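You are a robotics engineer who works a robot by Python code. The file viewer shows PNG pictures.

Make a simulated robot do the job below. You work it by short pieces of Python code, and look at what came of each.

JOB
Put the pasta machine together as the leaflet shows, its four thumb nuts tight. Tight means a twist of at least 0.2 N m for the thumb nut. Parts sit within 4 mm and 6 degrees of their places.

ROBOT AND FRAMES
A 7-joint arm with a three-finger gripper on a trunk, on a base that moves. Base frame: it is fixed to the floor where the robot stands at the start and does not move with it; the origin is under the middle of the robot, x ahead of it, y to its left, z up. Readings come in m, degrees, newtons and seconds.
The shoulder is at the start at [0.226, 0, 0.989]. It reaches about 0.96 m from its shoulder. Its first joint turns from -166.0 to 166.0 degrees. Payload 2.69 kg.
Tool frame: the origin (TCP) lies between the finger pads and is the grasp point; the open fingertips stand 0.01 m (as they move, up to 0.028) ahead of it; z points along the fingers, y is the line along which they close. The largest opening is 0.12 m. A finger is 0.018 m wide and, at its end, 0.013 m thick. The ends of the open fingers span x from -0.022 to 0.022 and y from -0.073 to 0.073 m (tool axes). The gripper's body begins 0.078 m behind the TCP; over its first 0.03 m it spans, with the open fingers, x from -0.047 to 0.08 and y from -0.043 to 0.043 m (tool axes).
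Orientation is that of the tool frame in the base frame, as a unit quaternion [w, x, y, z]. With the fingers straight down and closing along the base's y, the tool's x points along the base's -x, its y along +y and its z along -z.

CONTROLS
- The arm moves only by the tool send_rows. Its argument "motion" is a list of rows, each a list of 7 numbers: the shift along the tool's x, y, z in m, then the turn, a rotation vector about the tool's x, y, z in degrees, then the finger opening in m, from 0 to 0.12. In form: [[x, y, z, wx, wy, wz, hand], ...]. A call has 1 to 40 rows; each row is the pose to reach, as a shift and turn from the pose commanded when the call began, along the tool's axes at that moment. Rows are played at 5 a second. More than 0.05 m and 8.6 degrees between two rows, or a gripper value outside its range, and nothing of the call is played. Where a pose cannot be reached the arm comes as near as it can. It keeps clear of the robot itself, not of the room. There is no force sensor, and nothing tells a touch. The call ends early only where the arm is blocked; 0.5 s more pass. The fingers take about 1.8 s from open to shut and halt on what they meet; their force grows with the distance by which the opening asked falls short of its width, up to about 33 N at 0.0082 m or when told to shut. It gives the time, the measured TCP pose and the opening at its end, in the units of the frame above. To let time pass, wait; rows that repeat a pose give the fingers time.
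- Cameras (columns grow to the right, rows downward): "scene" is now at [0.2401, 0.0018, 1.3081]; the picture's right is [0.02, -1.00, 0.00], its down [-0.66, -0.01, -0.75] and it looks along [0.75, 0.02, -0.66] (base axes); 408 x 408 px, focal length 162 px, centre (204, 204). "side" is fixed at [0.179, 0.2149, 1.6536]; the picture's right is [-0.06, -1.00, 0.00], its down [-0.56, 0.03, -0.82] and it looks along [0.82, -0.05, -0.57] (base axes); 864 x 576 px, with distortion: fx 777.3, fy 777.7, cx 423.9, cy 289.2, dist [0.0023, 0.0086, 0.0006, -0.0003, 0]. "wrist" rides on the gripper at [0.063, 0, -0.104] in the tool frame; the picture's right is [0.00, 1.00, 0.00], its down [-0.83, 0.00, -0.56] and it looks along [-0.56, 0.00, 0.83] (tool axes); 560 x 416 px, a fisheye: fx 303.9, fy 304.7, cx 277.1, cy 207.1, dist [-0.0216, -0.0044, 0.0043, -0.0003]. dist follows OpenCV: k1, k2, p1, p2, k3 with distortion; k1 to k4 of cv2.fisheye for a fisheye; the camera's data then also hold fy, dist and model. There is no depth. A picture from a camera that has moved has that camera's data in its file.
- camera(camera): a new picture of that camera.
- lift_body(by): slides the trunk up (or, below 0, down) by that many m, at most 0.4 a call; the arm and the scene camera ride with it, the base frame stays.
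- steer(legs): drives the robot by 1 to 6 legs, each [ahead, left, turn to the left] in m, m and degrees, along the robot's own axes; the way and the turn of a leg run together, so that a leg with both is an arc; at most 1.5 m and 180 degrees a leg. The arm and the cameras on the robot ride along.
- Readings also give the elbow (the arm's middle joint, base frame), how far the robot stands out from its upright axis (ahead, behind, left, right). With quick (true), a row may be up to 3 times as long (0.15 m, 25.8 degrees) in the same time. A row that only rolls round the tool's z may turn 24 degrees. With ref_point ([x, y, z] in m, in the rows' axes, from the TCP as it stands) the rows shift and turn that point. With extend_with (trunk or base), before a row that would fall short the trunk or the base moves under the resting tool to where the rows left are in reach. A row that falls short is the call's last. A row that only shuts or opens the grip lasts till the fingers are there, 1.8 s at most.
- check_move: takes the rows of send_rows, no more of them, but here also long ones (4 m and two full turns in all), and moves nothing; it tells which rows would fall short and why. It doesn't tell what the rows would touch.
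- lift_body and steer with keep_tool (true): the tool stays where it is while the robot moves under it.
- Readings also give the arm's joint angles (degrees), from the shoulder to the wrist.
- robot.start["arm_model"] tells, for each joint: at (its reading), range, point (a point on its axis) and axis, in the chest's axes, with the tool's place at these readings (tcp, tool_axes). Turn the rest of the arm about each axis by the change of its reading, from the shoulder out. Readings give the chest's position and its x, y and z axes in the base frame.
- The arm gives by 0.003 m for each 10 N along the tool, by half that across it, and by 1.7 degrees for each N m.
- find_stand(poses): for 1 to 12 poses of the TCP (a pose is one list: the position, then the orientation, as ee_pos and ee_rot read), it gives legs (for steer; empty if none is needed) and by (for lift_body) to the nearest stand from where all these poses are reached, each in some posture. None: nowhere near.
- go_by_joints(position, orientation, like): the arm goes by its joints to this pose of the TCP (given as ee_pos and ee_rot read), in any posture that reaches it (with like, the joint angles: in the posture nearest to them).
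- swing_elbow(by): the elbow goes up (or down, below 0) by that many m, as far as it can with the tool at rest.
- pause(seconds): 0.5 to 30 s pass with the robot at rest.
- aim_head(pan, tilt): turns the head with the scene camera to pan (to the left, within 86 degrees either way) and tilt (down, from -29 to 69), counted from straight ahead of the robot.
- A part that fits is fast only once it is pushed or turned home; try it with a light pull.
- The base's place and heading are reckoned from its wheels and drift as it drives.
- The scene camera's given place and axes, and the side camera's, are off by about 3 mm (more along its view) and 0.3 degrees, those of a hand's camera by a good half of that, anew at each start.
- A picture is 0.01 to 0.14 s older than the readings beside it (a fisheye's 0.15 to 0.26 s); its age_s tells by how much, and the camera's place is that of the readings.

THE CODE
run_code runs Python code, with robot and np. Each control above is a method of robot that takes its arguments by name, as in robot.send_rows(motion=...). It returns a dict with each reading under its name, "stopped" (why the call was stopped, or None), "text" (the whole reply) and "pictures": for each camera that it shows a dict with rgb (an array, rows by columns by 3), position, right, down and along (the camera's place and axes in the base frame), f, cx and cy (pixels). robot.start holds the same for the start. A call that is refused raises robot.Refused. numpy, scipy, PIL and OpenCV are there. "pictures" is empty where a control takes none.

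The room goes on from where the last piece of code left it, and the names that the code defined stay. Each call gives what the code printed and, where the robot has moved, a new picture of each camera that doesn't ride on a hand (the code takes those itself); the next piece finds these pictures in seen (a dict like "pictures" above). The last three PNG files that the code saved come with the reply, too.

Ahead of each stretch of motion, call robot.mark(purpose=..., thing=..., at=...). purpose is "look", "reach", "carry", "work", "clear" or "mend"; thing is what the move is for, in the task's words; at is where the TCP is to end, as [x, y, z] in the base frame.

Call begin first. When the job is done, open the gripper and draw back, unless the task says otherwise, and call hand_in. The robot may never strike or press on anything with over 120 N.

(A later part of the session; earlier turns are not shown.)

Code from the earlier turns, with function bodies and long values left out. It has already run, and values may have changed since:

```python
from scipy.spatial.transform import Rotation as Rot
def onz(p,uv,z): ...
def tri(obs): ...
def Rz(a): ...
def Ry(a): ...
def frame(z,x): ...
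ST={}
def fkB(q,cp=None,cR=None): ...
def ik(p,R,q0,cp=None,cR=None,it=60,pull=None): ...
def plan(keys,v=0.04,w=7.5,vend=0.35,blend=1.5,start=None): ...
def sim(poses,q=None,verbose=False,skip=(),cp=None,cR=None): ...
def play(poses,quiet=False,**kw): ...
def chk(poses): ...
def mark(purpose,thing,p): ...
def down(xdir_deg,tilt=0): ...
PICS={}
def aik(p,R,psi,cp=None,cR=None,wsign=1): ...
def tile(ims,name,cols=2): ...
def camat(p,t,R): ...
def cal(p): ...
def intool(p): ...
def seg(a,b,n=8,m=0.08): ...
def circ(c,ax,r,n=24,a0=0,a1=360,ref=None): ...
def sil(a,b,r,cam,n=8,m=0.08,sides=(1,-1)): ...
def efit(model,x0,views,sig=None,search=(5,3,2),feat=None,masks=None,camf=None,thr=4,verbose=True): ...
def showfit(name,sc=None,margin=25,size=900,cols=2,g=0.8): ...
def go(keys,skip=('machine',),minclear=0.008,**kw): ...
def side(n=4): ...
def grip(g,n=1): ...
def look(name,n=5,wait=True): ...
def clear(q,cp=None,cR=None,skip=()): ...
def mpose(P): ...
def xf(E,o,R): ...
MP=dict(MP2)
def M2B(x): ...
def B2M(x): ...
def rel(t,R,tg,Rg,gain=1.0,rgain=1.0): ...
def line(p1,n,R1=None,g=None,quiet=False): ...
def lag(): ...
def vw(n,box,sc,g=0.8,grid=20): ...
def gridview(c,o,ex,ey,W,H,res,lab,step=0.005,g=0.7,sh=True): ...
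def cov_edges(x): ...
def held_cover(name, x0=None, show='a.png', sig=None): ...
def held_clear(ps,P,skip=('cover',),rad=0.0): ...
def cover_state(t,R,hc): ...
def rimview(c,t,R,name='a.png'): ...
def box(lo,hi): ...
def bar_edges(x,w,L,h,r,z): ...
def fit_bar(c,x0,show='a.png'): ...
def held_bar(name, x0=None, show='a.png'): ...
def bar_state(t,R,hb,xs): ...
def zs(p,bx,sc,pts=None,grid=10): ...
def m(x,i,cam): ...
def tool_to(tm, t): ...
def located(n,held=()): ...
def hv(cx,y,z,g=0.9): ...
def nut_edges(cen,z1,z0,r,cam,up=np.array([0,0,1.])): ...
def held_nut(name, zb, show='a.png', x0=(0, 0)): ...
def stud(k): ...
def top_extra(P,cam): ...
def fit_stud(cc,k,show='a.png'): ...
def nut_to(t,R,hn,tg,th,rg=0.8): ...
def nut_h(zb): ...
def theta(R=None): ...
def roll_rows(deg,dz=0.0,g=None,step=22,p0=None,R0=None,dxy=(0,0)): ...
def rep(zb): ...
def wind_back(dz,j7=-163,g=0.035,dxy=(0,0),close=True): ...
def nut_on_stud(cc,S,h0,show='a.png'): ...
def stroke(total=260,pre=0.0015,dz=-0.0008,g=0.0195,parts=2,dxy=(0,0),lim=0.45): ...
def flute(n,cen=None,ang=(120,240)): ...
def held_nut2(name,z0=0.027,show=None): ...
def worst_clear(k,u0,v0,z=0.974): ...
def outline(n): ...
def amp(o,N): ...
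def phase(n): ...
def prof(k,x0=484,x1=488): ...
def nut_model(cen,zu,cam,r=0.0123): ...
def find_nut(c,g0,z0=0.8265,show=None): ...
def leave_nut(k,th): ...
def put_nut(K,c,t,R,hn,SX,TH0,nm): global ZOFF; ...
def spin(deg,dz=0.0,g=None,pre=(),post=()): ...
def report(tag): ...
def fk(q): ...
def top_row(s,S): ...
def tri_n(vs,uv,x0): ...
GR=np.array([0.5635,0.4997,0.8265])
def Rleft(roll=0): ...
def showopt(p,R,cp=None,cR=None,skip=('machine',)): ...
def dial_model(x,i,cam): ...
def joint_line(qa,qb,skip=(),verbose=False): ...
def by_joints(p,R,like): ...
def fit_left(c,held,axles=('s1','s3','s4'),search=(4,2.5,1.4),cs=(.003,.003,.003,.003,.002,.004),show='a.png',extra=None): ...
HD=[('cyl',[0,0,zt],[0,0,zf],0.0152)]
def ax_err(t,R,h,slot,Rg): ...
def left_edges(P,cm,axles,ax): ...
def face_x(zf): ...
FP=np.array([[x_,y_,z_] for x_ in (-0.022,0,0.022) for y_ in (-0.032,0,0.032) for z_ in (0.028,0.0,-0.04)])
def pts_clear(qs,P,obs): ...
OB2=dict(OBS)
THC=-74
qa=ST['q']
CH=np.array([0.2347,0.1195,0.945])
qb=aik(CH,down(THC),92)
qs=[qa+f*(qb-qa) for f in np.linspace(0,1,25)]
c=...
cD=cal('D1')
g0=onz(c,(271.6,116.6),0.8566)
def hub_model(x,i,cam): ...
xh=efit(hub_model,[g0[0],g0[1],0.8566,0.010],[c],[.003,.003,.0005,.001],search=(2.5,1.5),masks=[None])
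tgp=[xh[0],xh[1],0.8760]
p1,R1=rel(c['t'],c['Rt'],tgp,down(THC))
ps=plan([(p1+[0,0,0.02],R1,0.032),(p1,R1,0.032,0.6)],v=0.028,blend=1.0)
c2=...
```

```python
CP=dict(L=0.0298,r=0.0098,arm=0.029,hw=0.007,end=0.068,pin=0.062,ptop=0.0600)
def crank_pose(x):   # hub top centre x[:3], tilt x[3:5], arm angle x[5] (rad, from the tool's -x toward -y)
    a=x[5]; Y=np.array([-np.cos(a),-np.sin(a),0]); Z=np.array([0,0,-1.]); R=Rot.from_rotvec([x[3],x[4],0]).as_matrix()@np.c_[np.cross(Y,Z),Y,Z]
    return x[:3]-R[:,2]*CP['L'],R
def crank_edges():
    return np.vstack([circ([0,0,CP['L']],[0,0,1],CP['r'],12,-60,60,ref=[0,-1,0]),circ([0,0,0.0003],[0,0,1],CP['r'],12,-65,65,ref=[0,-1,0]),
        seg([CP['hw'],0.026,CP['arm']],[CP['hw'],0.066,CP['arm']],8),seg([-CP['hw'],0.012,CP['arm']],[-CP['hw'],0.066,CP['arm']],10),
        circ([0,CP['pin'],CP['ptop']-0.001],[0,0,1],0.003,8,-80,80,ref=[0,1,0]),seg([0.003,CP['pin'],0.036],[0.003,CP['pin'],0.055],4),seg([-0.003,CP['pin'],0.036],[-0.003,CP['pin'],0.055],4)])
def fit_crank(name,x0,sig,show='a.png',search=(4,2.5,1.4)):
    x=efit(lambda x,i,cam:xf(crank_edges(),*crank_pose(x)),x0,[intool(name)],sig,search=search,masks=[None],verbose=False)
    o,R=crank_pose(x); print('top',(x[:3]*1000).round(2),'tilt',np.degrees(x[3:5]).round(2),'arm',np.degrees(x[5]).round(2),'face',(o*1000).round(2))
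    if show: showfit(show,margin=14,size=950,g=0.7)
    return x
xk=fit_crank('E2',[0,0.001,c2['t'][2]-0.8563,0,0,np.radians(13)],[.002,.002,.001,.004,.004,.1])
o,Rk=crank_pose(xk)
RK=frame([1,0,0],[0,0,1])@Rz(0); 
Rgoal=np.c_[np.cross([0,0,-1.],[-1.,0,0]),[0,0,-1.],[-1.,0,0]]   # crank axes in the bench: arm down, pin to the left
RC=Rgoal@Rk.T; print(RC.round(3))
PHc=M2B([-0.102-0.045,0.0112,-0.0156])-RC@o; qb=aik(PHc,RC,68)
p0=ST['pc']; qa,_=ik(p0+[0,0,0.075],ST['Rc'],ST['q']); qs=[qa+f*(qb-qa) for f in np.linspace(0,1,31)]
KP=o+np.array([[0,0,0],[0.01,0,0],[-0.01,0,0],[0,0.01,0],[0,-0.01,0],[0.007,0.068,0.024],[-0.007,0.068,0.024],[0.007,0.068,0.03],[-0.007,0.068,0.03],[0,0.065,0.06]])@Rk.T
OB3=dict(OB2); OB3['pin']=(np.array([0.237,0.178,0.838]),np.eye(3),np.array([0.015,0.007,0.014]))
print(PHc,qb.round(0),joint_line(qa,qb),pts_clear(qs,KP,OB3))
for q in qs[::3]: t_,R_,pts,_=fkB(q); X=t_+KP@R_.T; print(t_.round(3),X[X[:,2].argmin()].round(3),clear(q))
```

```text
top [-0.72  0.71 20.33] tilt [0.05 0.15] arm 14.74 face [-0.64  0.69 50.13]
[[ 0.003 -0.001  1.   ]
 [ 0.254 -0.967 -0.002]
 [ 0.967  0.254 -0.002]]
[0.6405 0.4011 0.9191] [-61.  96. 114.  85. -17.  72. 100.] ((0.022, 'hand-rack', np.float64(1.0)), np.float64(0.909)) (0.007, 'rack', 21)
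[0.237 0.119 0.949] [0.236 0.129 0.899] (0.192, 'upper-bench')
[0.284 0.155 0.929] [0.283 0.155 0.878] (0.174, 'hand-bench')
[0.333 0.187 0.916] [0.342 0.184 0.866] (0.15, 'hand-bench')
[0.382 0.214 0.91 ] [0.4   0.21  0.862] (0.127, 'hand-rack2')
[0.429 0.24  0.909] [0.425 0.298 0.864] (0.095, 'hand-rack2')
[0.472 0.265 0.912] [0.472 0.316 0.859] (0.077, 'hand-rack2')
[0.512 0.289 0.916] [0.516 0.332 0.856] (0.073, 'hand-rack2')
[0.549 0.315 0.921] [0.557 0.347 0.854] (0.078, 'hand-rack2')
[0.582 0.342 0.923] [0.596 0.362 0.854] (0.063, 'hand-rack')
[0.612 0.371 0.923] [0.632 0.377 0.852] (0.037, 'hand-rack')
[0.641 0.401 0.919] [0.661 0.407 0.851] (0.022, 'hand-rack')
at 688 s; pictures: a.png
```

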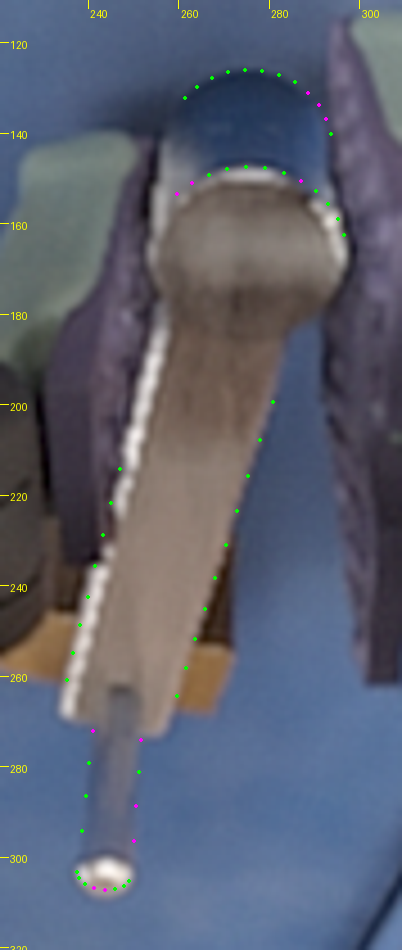

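```python
PHh=PHc+[-0.005,0,0.028]; qb=aik(PHh,RC,66); qa,_=ik(p0+[0,0,0.085],ST['Rc'],ST['q']); qs=[qa+f*(qb-qa) for f in np.linspace(0,1,31)]
print(qb.round(0),joint_line(qa,qb),pts_clear(qs[2:],KP,OB3))
mark('carry','crank',M2B([-0.0835,0.0112,-0.0156])-RC@o)
ps=plan([(p0+[0,0,0.02],None,None,0.6),(p0+[0,0,0.085],down(THC+3),None)],v=0.035,blend=1.0); print(chk(ps))
if play(ps):
    look('E3',wait=False); xk3=fit_crank('E3',xk,[.002,.002,.001,.03,.05,.1])
    if np.abs(np.degrees(xk3[3:5])).max()<3 and by_joints(PHh,RC,qb):
        c=look('E4'); xk4=fit_crank('E4',xk3,[.002,.002,.001,.03,.05,.1],show='b.png'); vw('E4',(0,0,560,416),2.4).save('c.png')
```

```text
[-62.  99. 114.  86. -19.  72.  99.] ((0.05, 'hand-rack', np.float64(1.0)), np.float64(0.923)) (0.027, 'rack', 18)
every row is in reach
t 689.7 p [0.2376 0.1208 0.961 ] err mm [0.7 1.6 2.2] deg [-0.17  0.2   0.  ] w 0.0181 q [-112.7  101.6   74.1  107.3   74.1  101.5  163.8] elbow [ 0.288 -0.229  1.117] chest z 1.035
E3 tool [0.2373 0.1207 0.9609] vs cmd mm [0.4 1.6 2.1] deg [-0.12  0.13 -0.05] w 0.0181
top [-1.16  0.59 21.34] tilt [0.54 0.33] arm 14.41 face [-0.98  0.3  51.14]
t 693.5 p [0.6343 0.4009 0.9497] err mm [-1.2 -0.2  2.6] deg [ 0.08 -0.06  0.06] w 0.0181 q [-63.3  95.5 109.4  85.9 -13.9  71.2  95.3] elbow [0.319 0.067 1.062] chest z 1.039
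E4 tool [0.6347 0.4012 0.949 ] vs cmd mm [-0.8  0.1  1.9] deg [0.2  0.05 0.08] w 0.0181
top [-2.02  0.34 21.58] tilt [-0.18  2.62] arm 13.34 face [-0.66  0.43 51.35]
at 694 s; pictures: scene, side, a.png, b.png, c.png
```

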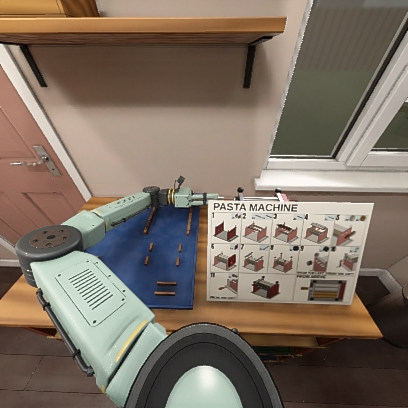

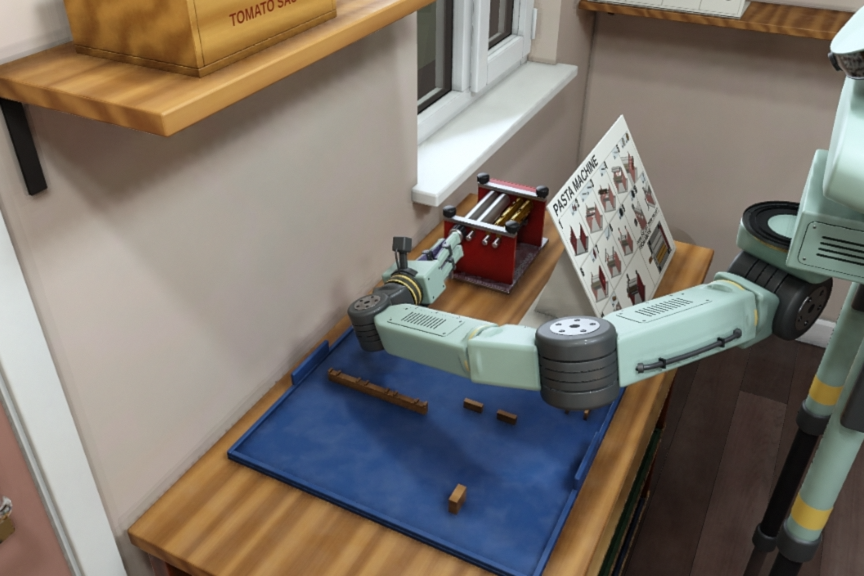

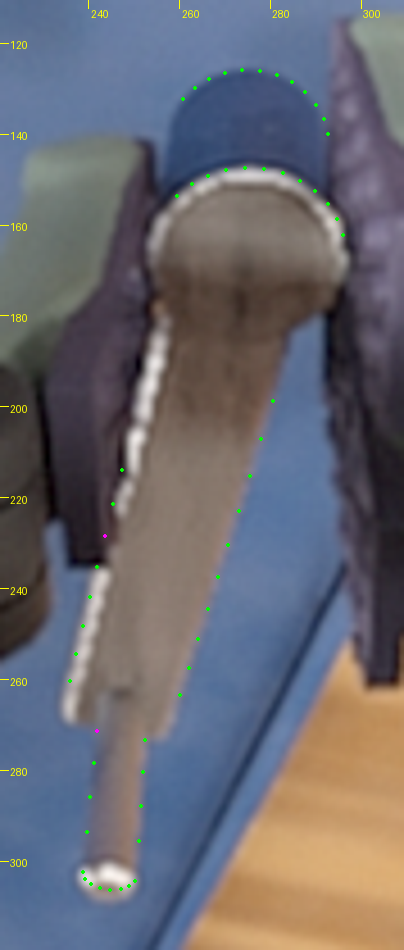

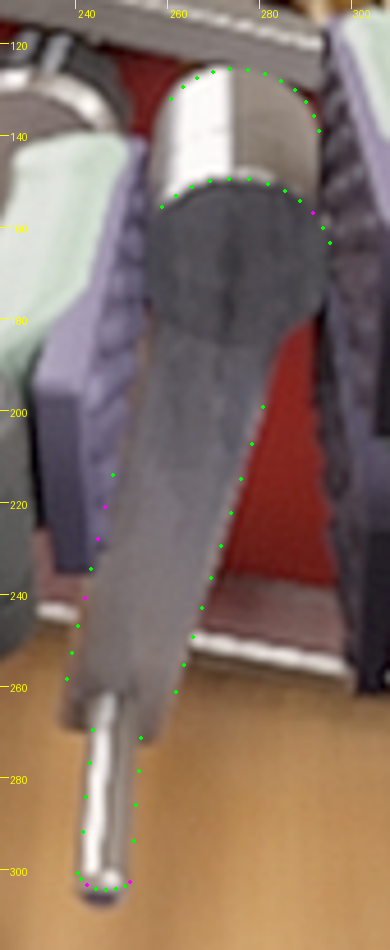

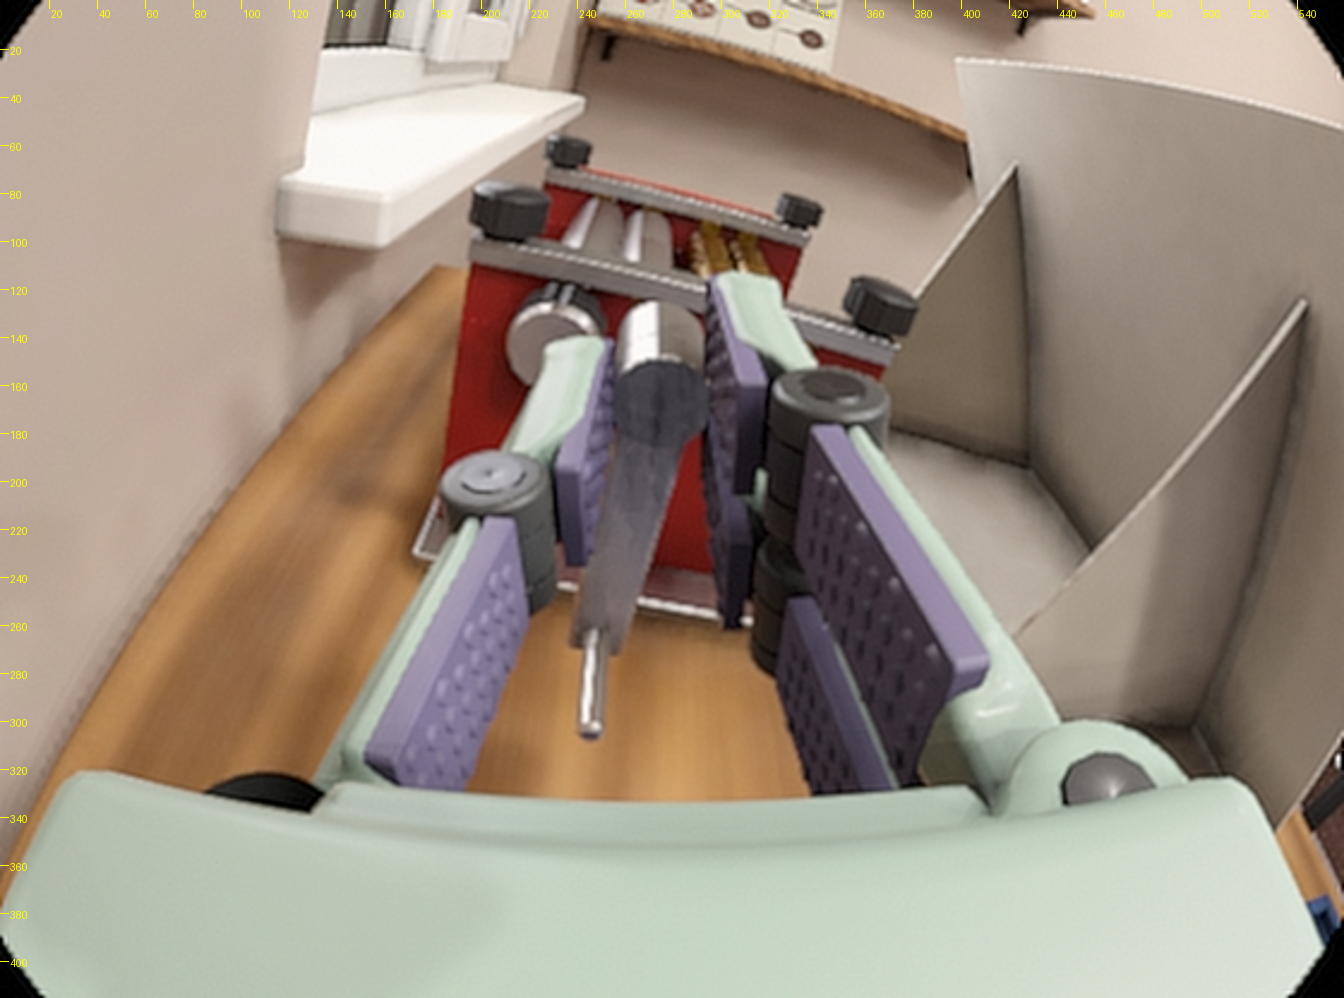

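```python
xk=np.array([0,0.0005,0.0194,0,0,np.radians(13.8)]); o,Rk=crank_pose(xk); hK=o.copy(); RC=Rgoal@Rk.T
HK=[('cyl',list(xk[:3]),list(o),0.0102),('cyl',list(o+Rk@[0,0,0.027]),list(o+Rk@[0,0.068,0.027]),0.008),('cyl',list(o+Rk@[0,0.062,0.03]),list(o+Rk@[0,0.062,0.06]),0.0035)]
def up_extra(dial=True):
    G,T,L,H=[MP[k] for k in ('G','T','L','H')]
    E=[seg([-0.0714,-0.046,0.008],[-0.0714,0.046,0.008],12,0.03),seg([0.0714,-0.06,0],[0.0714,0.06,0],12,0.03),seg([G,L,-0.002],[G,L,-0.02],4,0.05),seg([G,-L,-0.002],[G,-L,-0.03],5,0.05)]
    return np.vstack(E)
def nut_sil(cm,keys=('LR','LF','RR','RF')): return np.vstack([sil([stud(k)[0],stud(k)[1],0.0135],[stud(k)[0],stud(k)[1],0.0225],0.0122,cm,3,0.1) for k in keys])
cm=B2M(c['position'])
t,R=fit_left(c,HK,axles=(),extra=np.vstack([up_extra(),nut_sil(cm)]),cs=(.002,.002,.002,.003,.002,.003)); e=ax_err(t,R,hK,'s2',RC)
```

```text
left fit: n 72 corr mm [-0.6  0.5 -1. ] deg [-0.11  0.02 -0.33] tool in frame [-0.2035  0.0127  0.0138]
face x -0.1543 off axis (y,z) mm [ 0.43 29.43] tilt [-0.84  0.21 -0.3 ]
at 694 s; pictures: a.png
```

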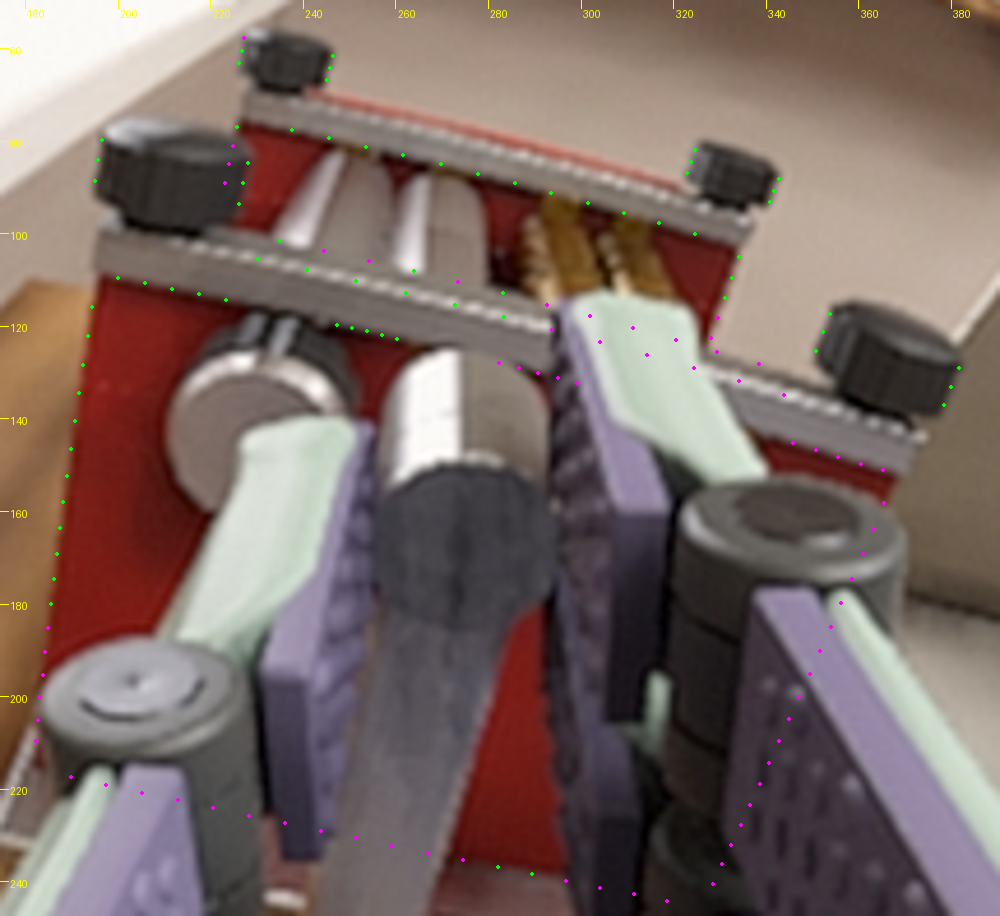

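```python
tE,RE,cE=t,R,c
o_,R_=mpose(MP); views=[]
for n,held in (('D10',HD),('D11',HD),('D12',[])):
    cn=cal(n); tt,RR=fit_left(cn,held,axles=('s3','s4'),cs=(.002,.002,.002,.003,.002,.004),show=None); views.append(camat(PICS[n],tt,RR))
xa=efit(lambda x,i,cam:xf(np.vstack([circ([x[0]+0.0017,x[1],x[2]],[1,0,0],0.005,20)]),o_,R_),[-0.1018,0.0115,-0.0156],views,[.001,.001,.001],search=(2,1.3),masks=[None]*3); showfit('a.png',margin=14,size=450,cols=3)
t,R,c=tE,RE,cE
```

```text
left fit: n 77 corr mm [ 0.3  0.3 -1.2] deg [-0.22 -0.   -0.2 ] tool in frame [-0.1229  0.0371 -0.0153]
left fit: n 81 corr mm [ 0.6  0.1 -1.5] deg [-0.14  0.09 -0.23] tool in frame [-0.1184  0.0369 -0.0153]
left fit: n 105 corr mm [ 2.8 -0.6 -1.8] deg [-0.06  0.    0.04] tool in frame [-0.1772  0.0318 -0.0036]
n 48 med px 0.31 x [-0.1015  0.0115 -0.0157] sd [0.0005 0.0003 0.0001]
at 694 s; pictures: a.png
```

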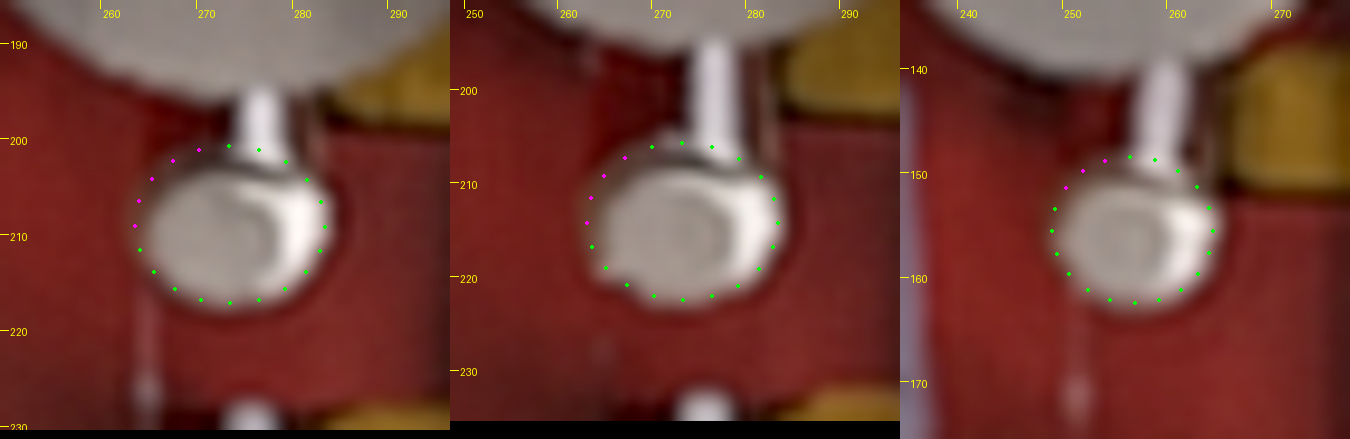

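```python
dR=Rot.from_rotvec(Rot.from_matrix(Rz(MP['yaw'])@RC@R.T).as_rotvec()*0.8).as_matrix()
tgf=M2B([-0.1055,0.0114,-0.0157]); p1=ST['pc']+(tgf-(t+dR@R@hK)); R1=dR@ST['Rc']
go([(p1+[-0.018,0,0.001],R1,None),(p1,R1,None,0.6)],v=0.02,blend=1.0,skip=())
c=look('E5'); cm=B2M(c['position'])
t,R=fit_left(c,HK,axles=(),extra=np.vstack([up_extra(),nut_sil(cm)]),cs=(.002,.002,.002,.003,.002,.003)); e=ax_err(t,R,hK,'s2',RC)
```

```text
rows 6 clear (0.021, 'hand-rack', 3) | t 696.2 p [0.6837 0.4008 0.9206] err mm [-0.7  0.5  3.1] deg [-0.09  0.05 -0.18] w 0.0181 q [-60.2  93.3 110.1  89.1 -13.6  64.8  98.1] elbow [0.326 0.084 1.043] chest z 1.033
E5 tool [0.6842 0.4013 0.9202] vs cmd mm [-0.1  1.   2.7] deg [ 0.04  0.16 -0.23] w 0.0181
left fit: n 94 corr mm [-1.1  0.8 -1.6] deg [-0.12  0.04 -0.27] tool in frame [-0.1545  0.0131 -0.0156]
face x -0.1053 off axis (y,z) mm [0.83 0.03] tilt [-0.35  0.17 -0.31]
at 697 s; pictures: scene, side, a.png
```

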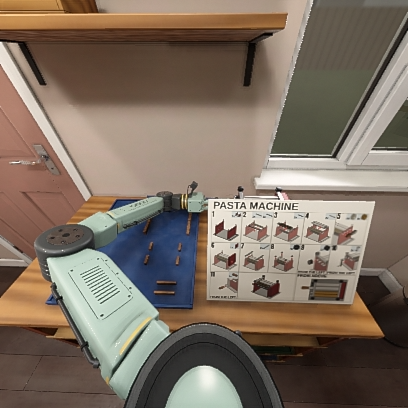

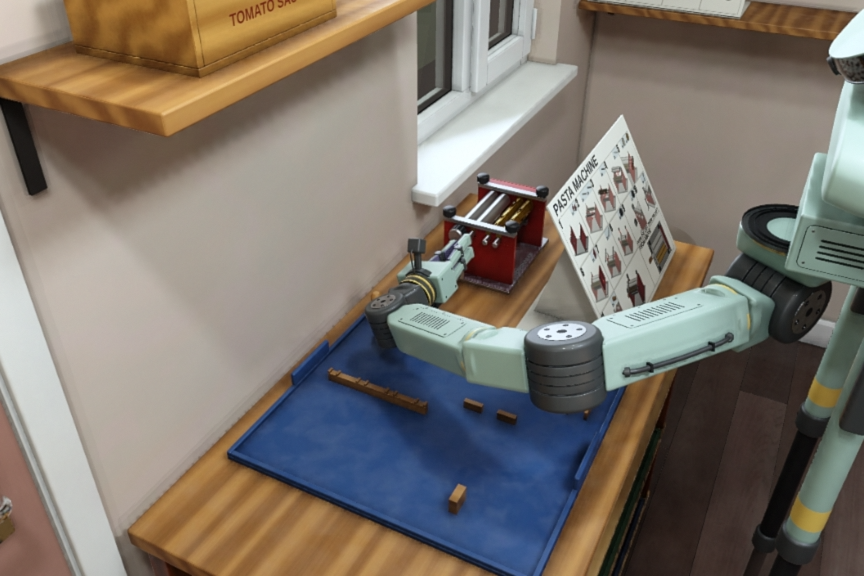

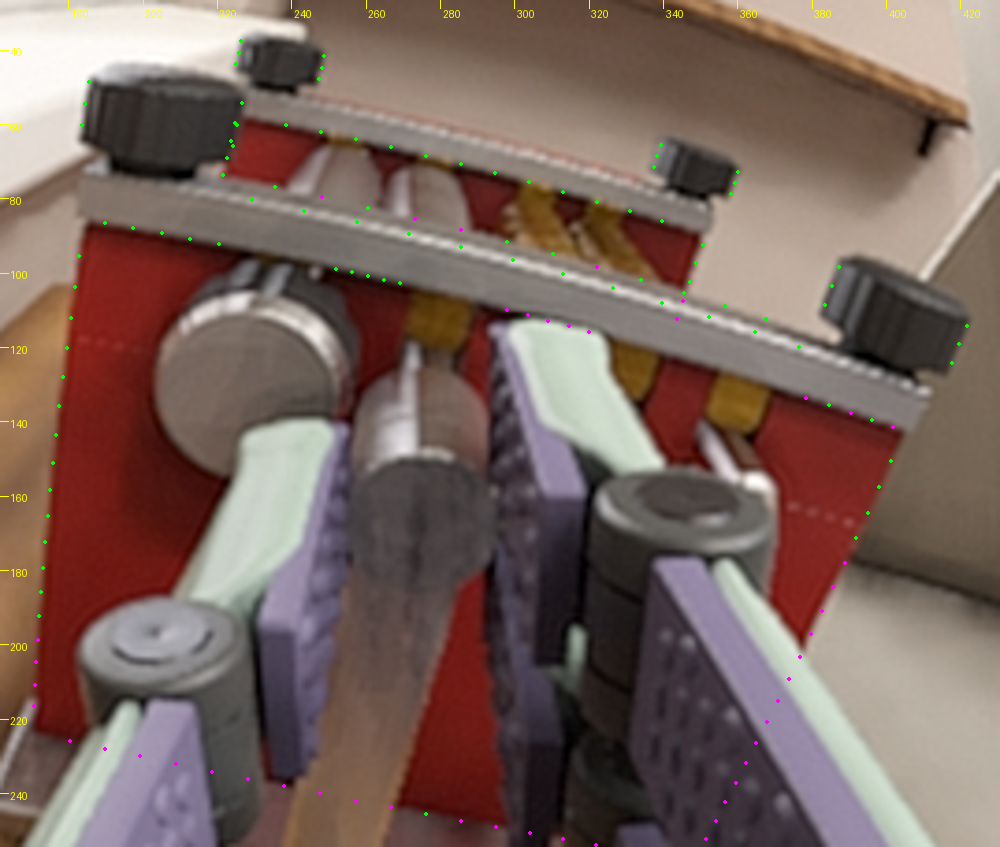

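```python
mark('work','crank',M2B([-0.0835,0.0112,-0.0156])-RC@hK)
XOFF=t[0]-c['t'][0]; zfK=hK[2]
p1=ST['pc']+np.array([0,-e[1]-0.0003,-e[2]]); d1=-0.0955-e[0]; l0=lag()[0]
play([(p1+[f*d1,0,0],ST['Rc'],0.0) for f in (0.12,0.4,0.7,1)]); print('face',face_x(zfK),'lag',lag()*1000)
if l0-lag()[0]>0.0024: print('RESISTS')
else:
    line(p1+[-0.0845-e[0],0,0],4); print('face',face_x(zfK),'lag',lag()*1000)
c=look('E6'); cm=B2M(c['position'])
t6,R6=fit_left(c,HK,axles=(),extra=np.vstack([up_extra(),nut_sil(cm)]),cs=(.002,.002,.002,.003,.002,.003)); e6=ax_err(t6,R6,hK,'s2',RC)
```

```text
t 697.9 p [0.6952 0.3995 0.9188] err mm [1.1 0.2 1.4] deg [-0.09  0.05 -0.18] w 0.0181 q [-59.8  92.9 109.8  90.  -13.4  63.3  98.2] elbow [0.328 0.086 1.041] chest z 1.033
face -0.09427828884239275 lag [1.1095 0.2387 1.3526]
t 699.0 p [0.7045 0.398  0.9202] err mm [-0.6 -1.2  2.8] deg [-0.01  0.08 -0.11] w 0.0181 q [-59.1  92.6 110.   90.6 -13.6  62.   98.7] elbow [0.33  0.089 1.041] chest z 1.037
face -0.08501146852348074 lag [-0.6237 -1.1777  2.7526]
E6 tool [0.7047 0.3993 0.9193] vs cmd mm [-0.4  0.1  1.9] deg [ 0.07  0.26 -0.22] w 0.0181
left fit: n 100 corr mm [-0.6  1.6 -1.7] deg [-0.12 -0.07 -0.32] tool in frame [-0.1335  0.0119 -0.0165]
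face x -0.0843 off axis (y,z) mm [-0.37 -0.84] tilt [-0.32  0.15 -0.36]
at 700 s; pictures: scene, side, a.png
```

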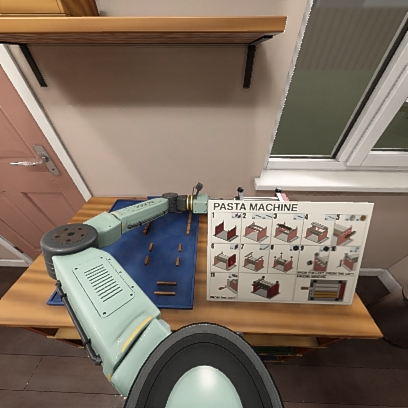

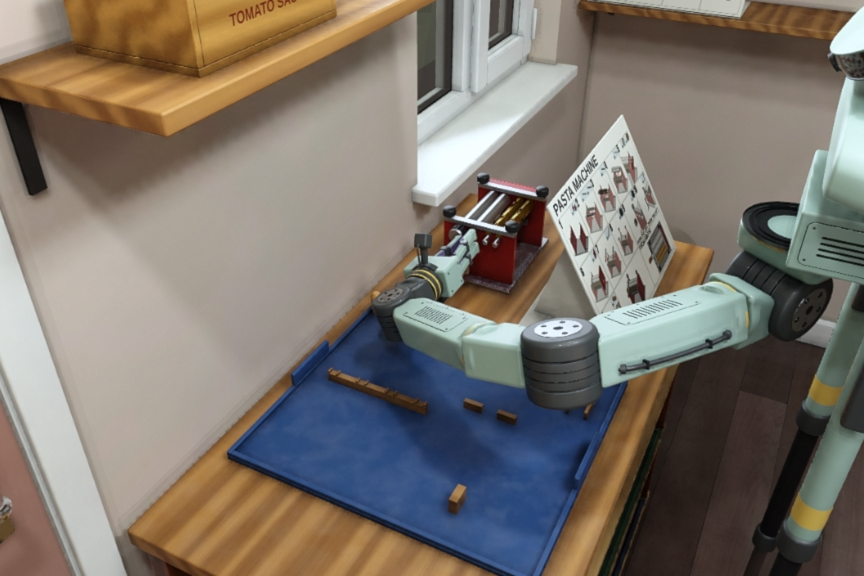

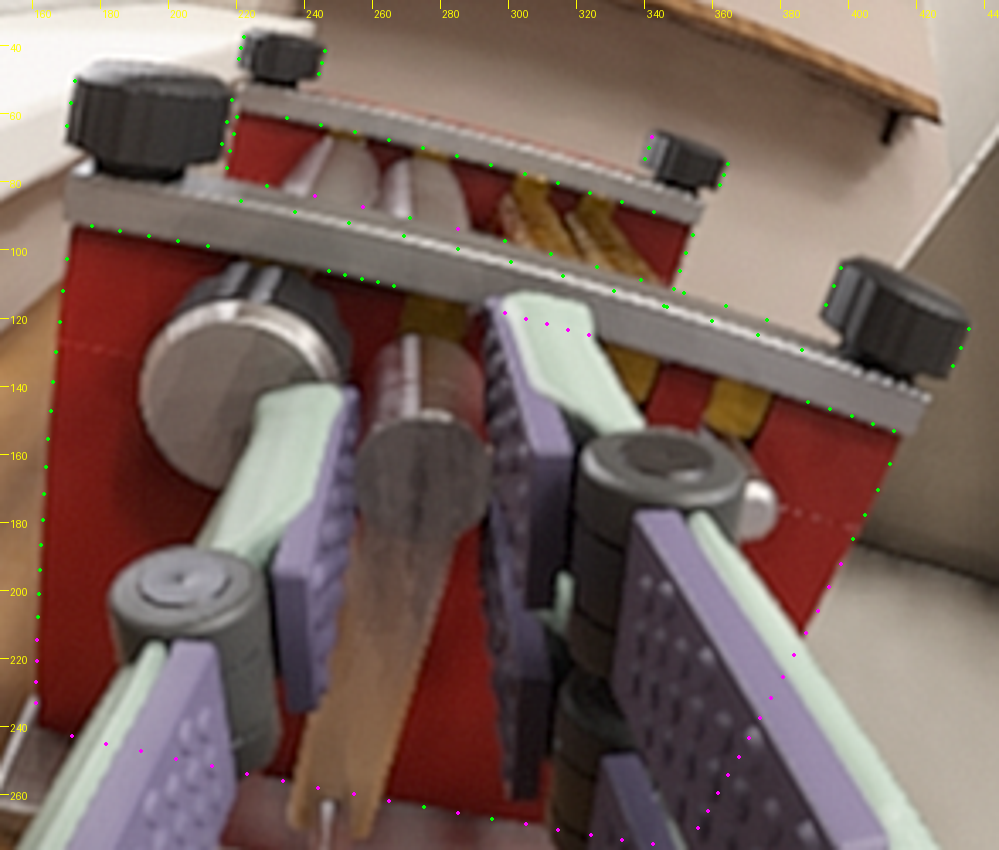

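```python
p1=ST['pc']+[0,0.0002,0.0004]; XOFF=t6[0]-c['t'][0]
play([(p1+[d,0,0],ST['Rc'],0.0) for d in (0.002,0.004,0.0055)]); print('face',face_x(zfK),'lag',lag()*1000)
c=look('E7'); cm=B2M(c['position'])
t7,R7=fit_left(c,HK,axles=(),extra=np.vstack([up_extra(),nut_sil(cm)]),cs=(.002,.002,.002,.003,.002,.003),show=None); e7=ax_err(t7,R7,hK,'s2',RC)
tile([vw('E6',(180,95,320,315),5,g=0.7),vw('E7',(180,95,320,315),5,g=0.7)],'a.png')
```

```text
t 700.4 p [0.706  0.4008 0.9206] err mm [-4.7  1.4  2.8] deg [-0.1   0.17  0.14] w 0.0181 q [-59.   92.5 109.9  90.8 -13.5  61.4  98.6] elbow [0.327 0.088 1.044] chest z 1.038
face -0.08304007652042944 lag [-4.6609  1.4008  2.7526]
E7 tool [0.7053 0.4002 0.9198] vs cmd mm [-5.3  0.8  1.9] deg [0.03 0.23 0.03] w 0.0181
left fit: n 100 corr mm [ 0.   1.  -1.9] deg [-0.11 -0.03 -0.3 ] tool in frame [-0.1323  0.0122 -0.0163]
face x -0.0831 off axis (y,z) mm [ 0.16 -0.63] tilt [-0.34  0.16 -0.08]
at 701 s; pictures: scene, side, a.png
```

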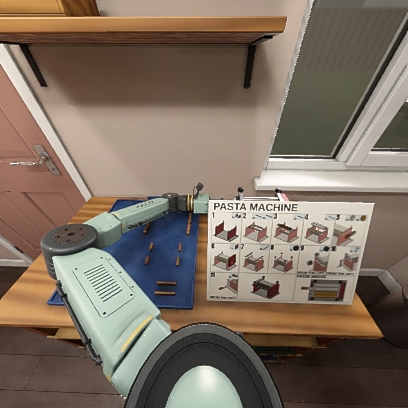

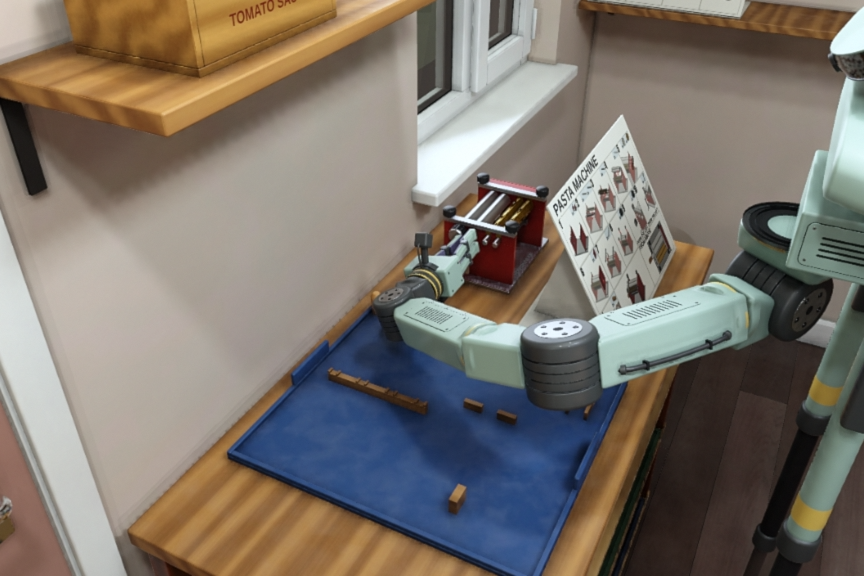

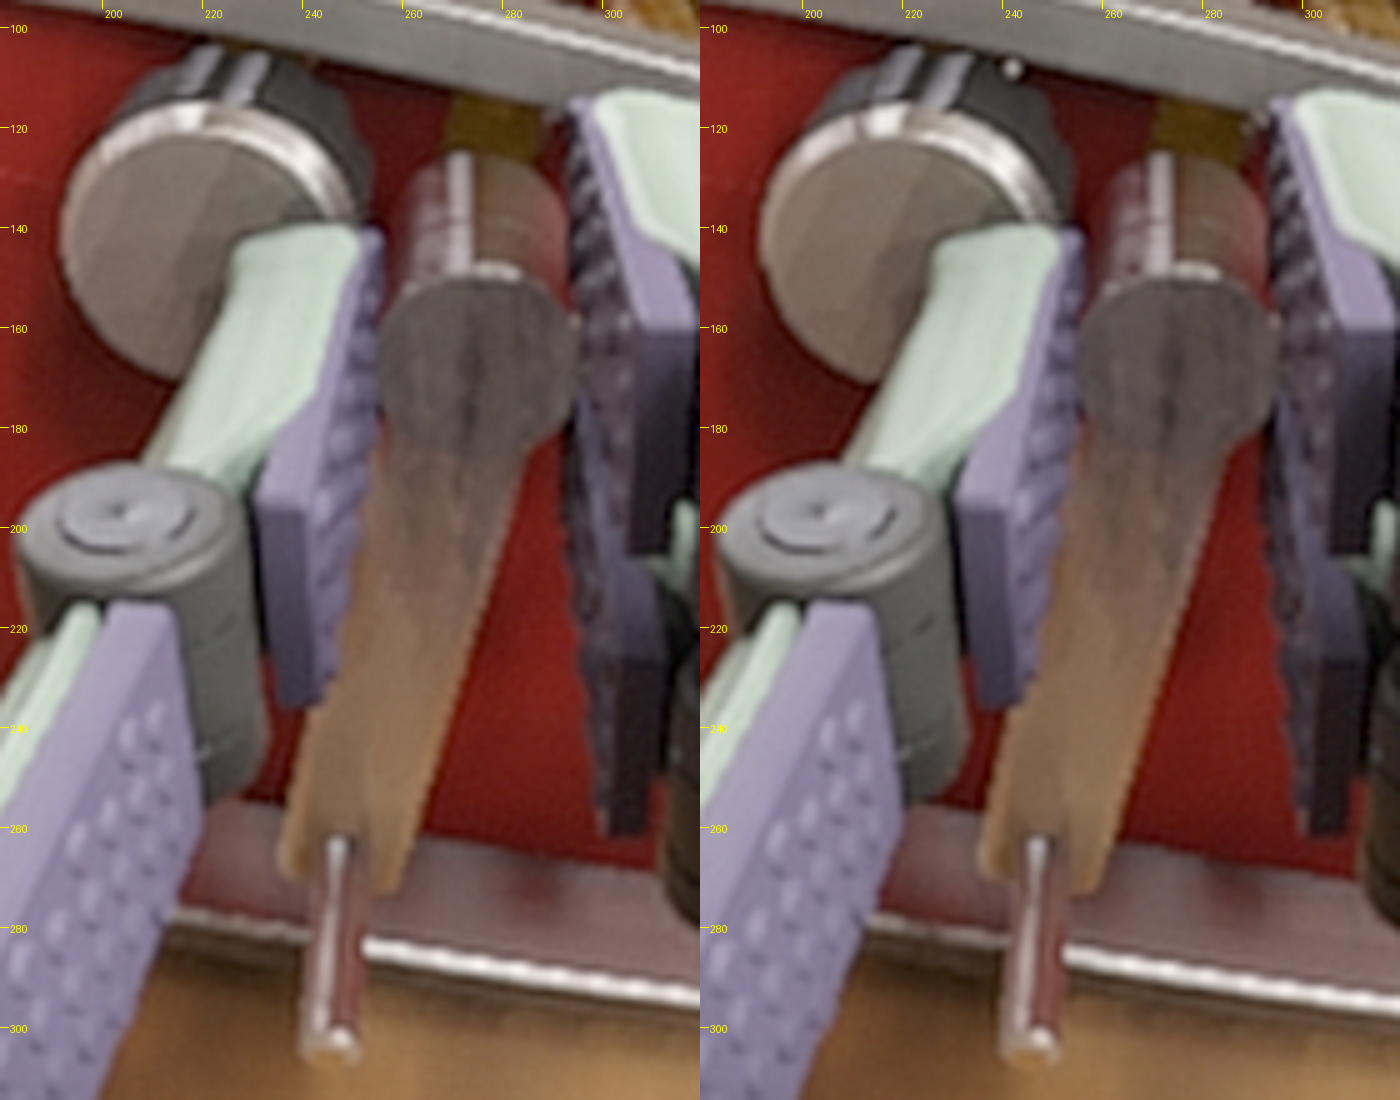

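```python
for al in (30,35):
  for th in (-20,-90,-105,-120,-135):
    Rp=down(th,al); P=GR+[0,0,0.0285]-0.021*Rp[:,2]
    out=[]
    for psi in (45,60,75,90,105):
        q=aik(P,Rp,psi); out.append('%d:%s%s'%(psi,q[[1,4,5,6]].round(0).astype(int).tolist(),clear(q,skip=('wgrip',))))
    print(al,th,' '.join(out))
for al in (25,30,35):
    Rq=Ry(al)@Rleft(-90); 
    for ux in (0.645,0.697):
        P=np.array([ux,0.4004,0.856])-0.021*Rq[:,2]; q=aik(P,Rq,65); print('place',al,ux,Rq[:,2].round(2),q.round(0),clear(q,skip=('wgrip','machine')),clear(q,skip=('wgrip','rack','rack2','bench')))
ims=[gridview(cal(n),[0.51,0.53,z],[1,0,0],[0,-1,0],0.09,0.09,0.00016,((0.51,1),(0.53,-1))) for n,z in (('C4',0.835),('C4',0.846),('Q9',0.835),('Q9',0.846))]
tile(ims,'a.png')
```

```text
30 -20 45:[122, 80, 77, 63](0.036, 'hand-wall') 60:[113, 92, 87, 62](0.036, 'hand-wall') 75:[103, 103, 97, 63](0.036, 'hand-wall') 90:[93, 115, 106, 67](0.036, 'hand-wall') 105:[83, 128, 115, 72](0.036, 'hand-wall')
30 -90 45:[127, 82, 37, 128](0.069, 'hand-rack') 60:[116, 92, 49, 127](0.069, 'hand-rack') 75:[105, 100, 61, 129](0.069, 'hand-rack') 90:[93, 108, 72, 132](0.069, 'hand-rack') 105:[81, 117, 83, 136](0.069, 'hand-rack')
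30 -105 45:[127, 68, 31, 157](0.069, 'hand-rack') 60:[116, 81, 43, 152](0.069, 'hand-rack') 75:[104, 91, 54, 151](0.069, 'hand-rack') 90:[93, 100, 66, 152](0.069, 'hand-rack') 105:[81, 109, 77, 155](0.069, 'hand-rack')
30 -120 45:[125, 48, 31, -170](0.067, 'hand-wall') 60:[115, 66, 41, -180](0.067, 'hand-wall') 75:[104, 79, 52, 175](0.067, 'hand-wall') 90:[93, 90, 63, 174](0.067, 'hand-wall') 105:[82, 99, 74, 175](0.067, 'hand-wall')
30 -135 45:[124, 31, 37, -140](0.058, 'hand-wall') 60:[114, 51, 45, -152](0.058, 'hand-wall') 75:[104, 66, 54, -159](0.058, 'hand-wall') 90:[93, 79, 64, -163](0.058, 'hand-wall') 105:[82, 90, 75, -164](0.058, 'hand-wall')
35 -20 45:[121, 85, 79, 59](0.039, 'hand-wall') 60:[112, 96, 89, 59](0.039, 'hand-wall') 75:[102, 108, 99, 61](0.039, 'hand-wall') 90:[92, 120, 109, 65](0.039, 'hand-wall') 105:[82, 133, 117, 72](0.039, 'hand-wall')
35 -90 45:[127, 94, 34, 117](0.058, 'hand-rack') 60:[116, 101, 46, 120](0.058, 'hand-rack') 75:[104, 108, 57, 123](0.058, 'hand-rack') 90:[92, 114, 69, 128](0.058, 'hand-rack') 105:[80, 121, 79, 134](0.058, 'hand-rack')
35 -105 45:[127, 77, 25, 149](0.058, 'hand-rack') 60:[116, 89, 37, 146](0.058, 'hand-rack') 75:[104, 97, 49, 147](0.058, 'hand-rack') 90:[92, 104, 61, 149](0.058, 'hand-rack') 105:[80, 112, 72, 153](0.058, 'hand-rack')
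35 -120 45:[125, 47, 25, -168](0.067, 'hand-rack') 60:[115, 68, 34, 179](0.067, 'hand-rack') 75:[103, 81, 46, 175](0.067, 'hand-rack') 90:[92, 91, 57, 174](0.067, 'hand-rack') 105:[80, 100, 69, 175](0.067, 'hand-rack')
35 -135 45:[123, 25, 32, -133](0.064, 'hand-wall') 60:[114, 48, 39, -148](0.064, 'hand-wall') 75:[103, 65, 48, -157](0.064, 'hand-wall') 90:[92, 77, 58, -162](0.064, 'hand-wall') 105:[81, 88, 69, -163](0.064, 'hand-wall')
place 25 0.645 [ 0.91  0.   -0.42] [-61. 101. 114.  88.   4.  63. 104.] (0.01, 'hand-rack') (0.115, 'wrist-wall')
place 25 0.697 [ 0.91  0.   -0.42] [-58. 102. 113.  92.   3.  56. 102.] (0.019, 'hand-rack') (0.115, 'wrist-wall')
place 30 0.645 [ 0.87  0.   -0.5 ] [-61. 103. 112.  89.   9.  61.  99.] (0.02, 'hand-rack') (0.115, 'wrist-wall')
place 30 0.697 [ 0.87  0.   -0.5 ] [-58. 104. 112.  93.   9.  54.  97.] (0.028, 'hand-rack') (0.115, 'wrist-wall')
place 35 0.645 [ 0.82  0.   -0.57] [-61. 105. 111.  91.  14.  60.  94.] (0.029, 'hand-rack') (0.115, 'wrist-wall')
place 35 0.697 [ 0.82  0.   -0.57] [-58. 105. 110.  95.  14.  54.  91.] (0.037, 'hand-rack') (0.113, 'hand-machine')
at 701 s; pictures: a.png
```

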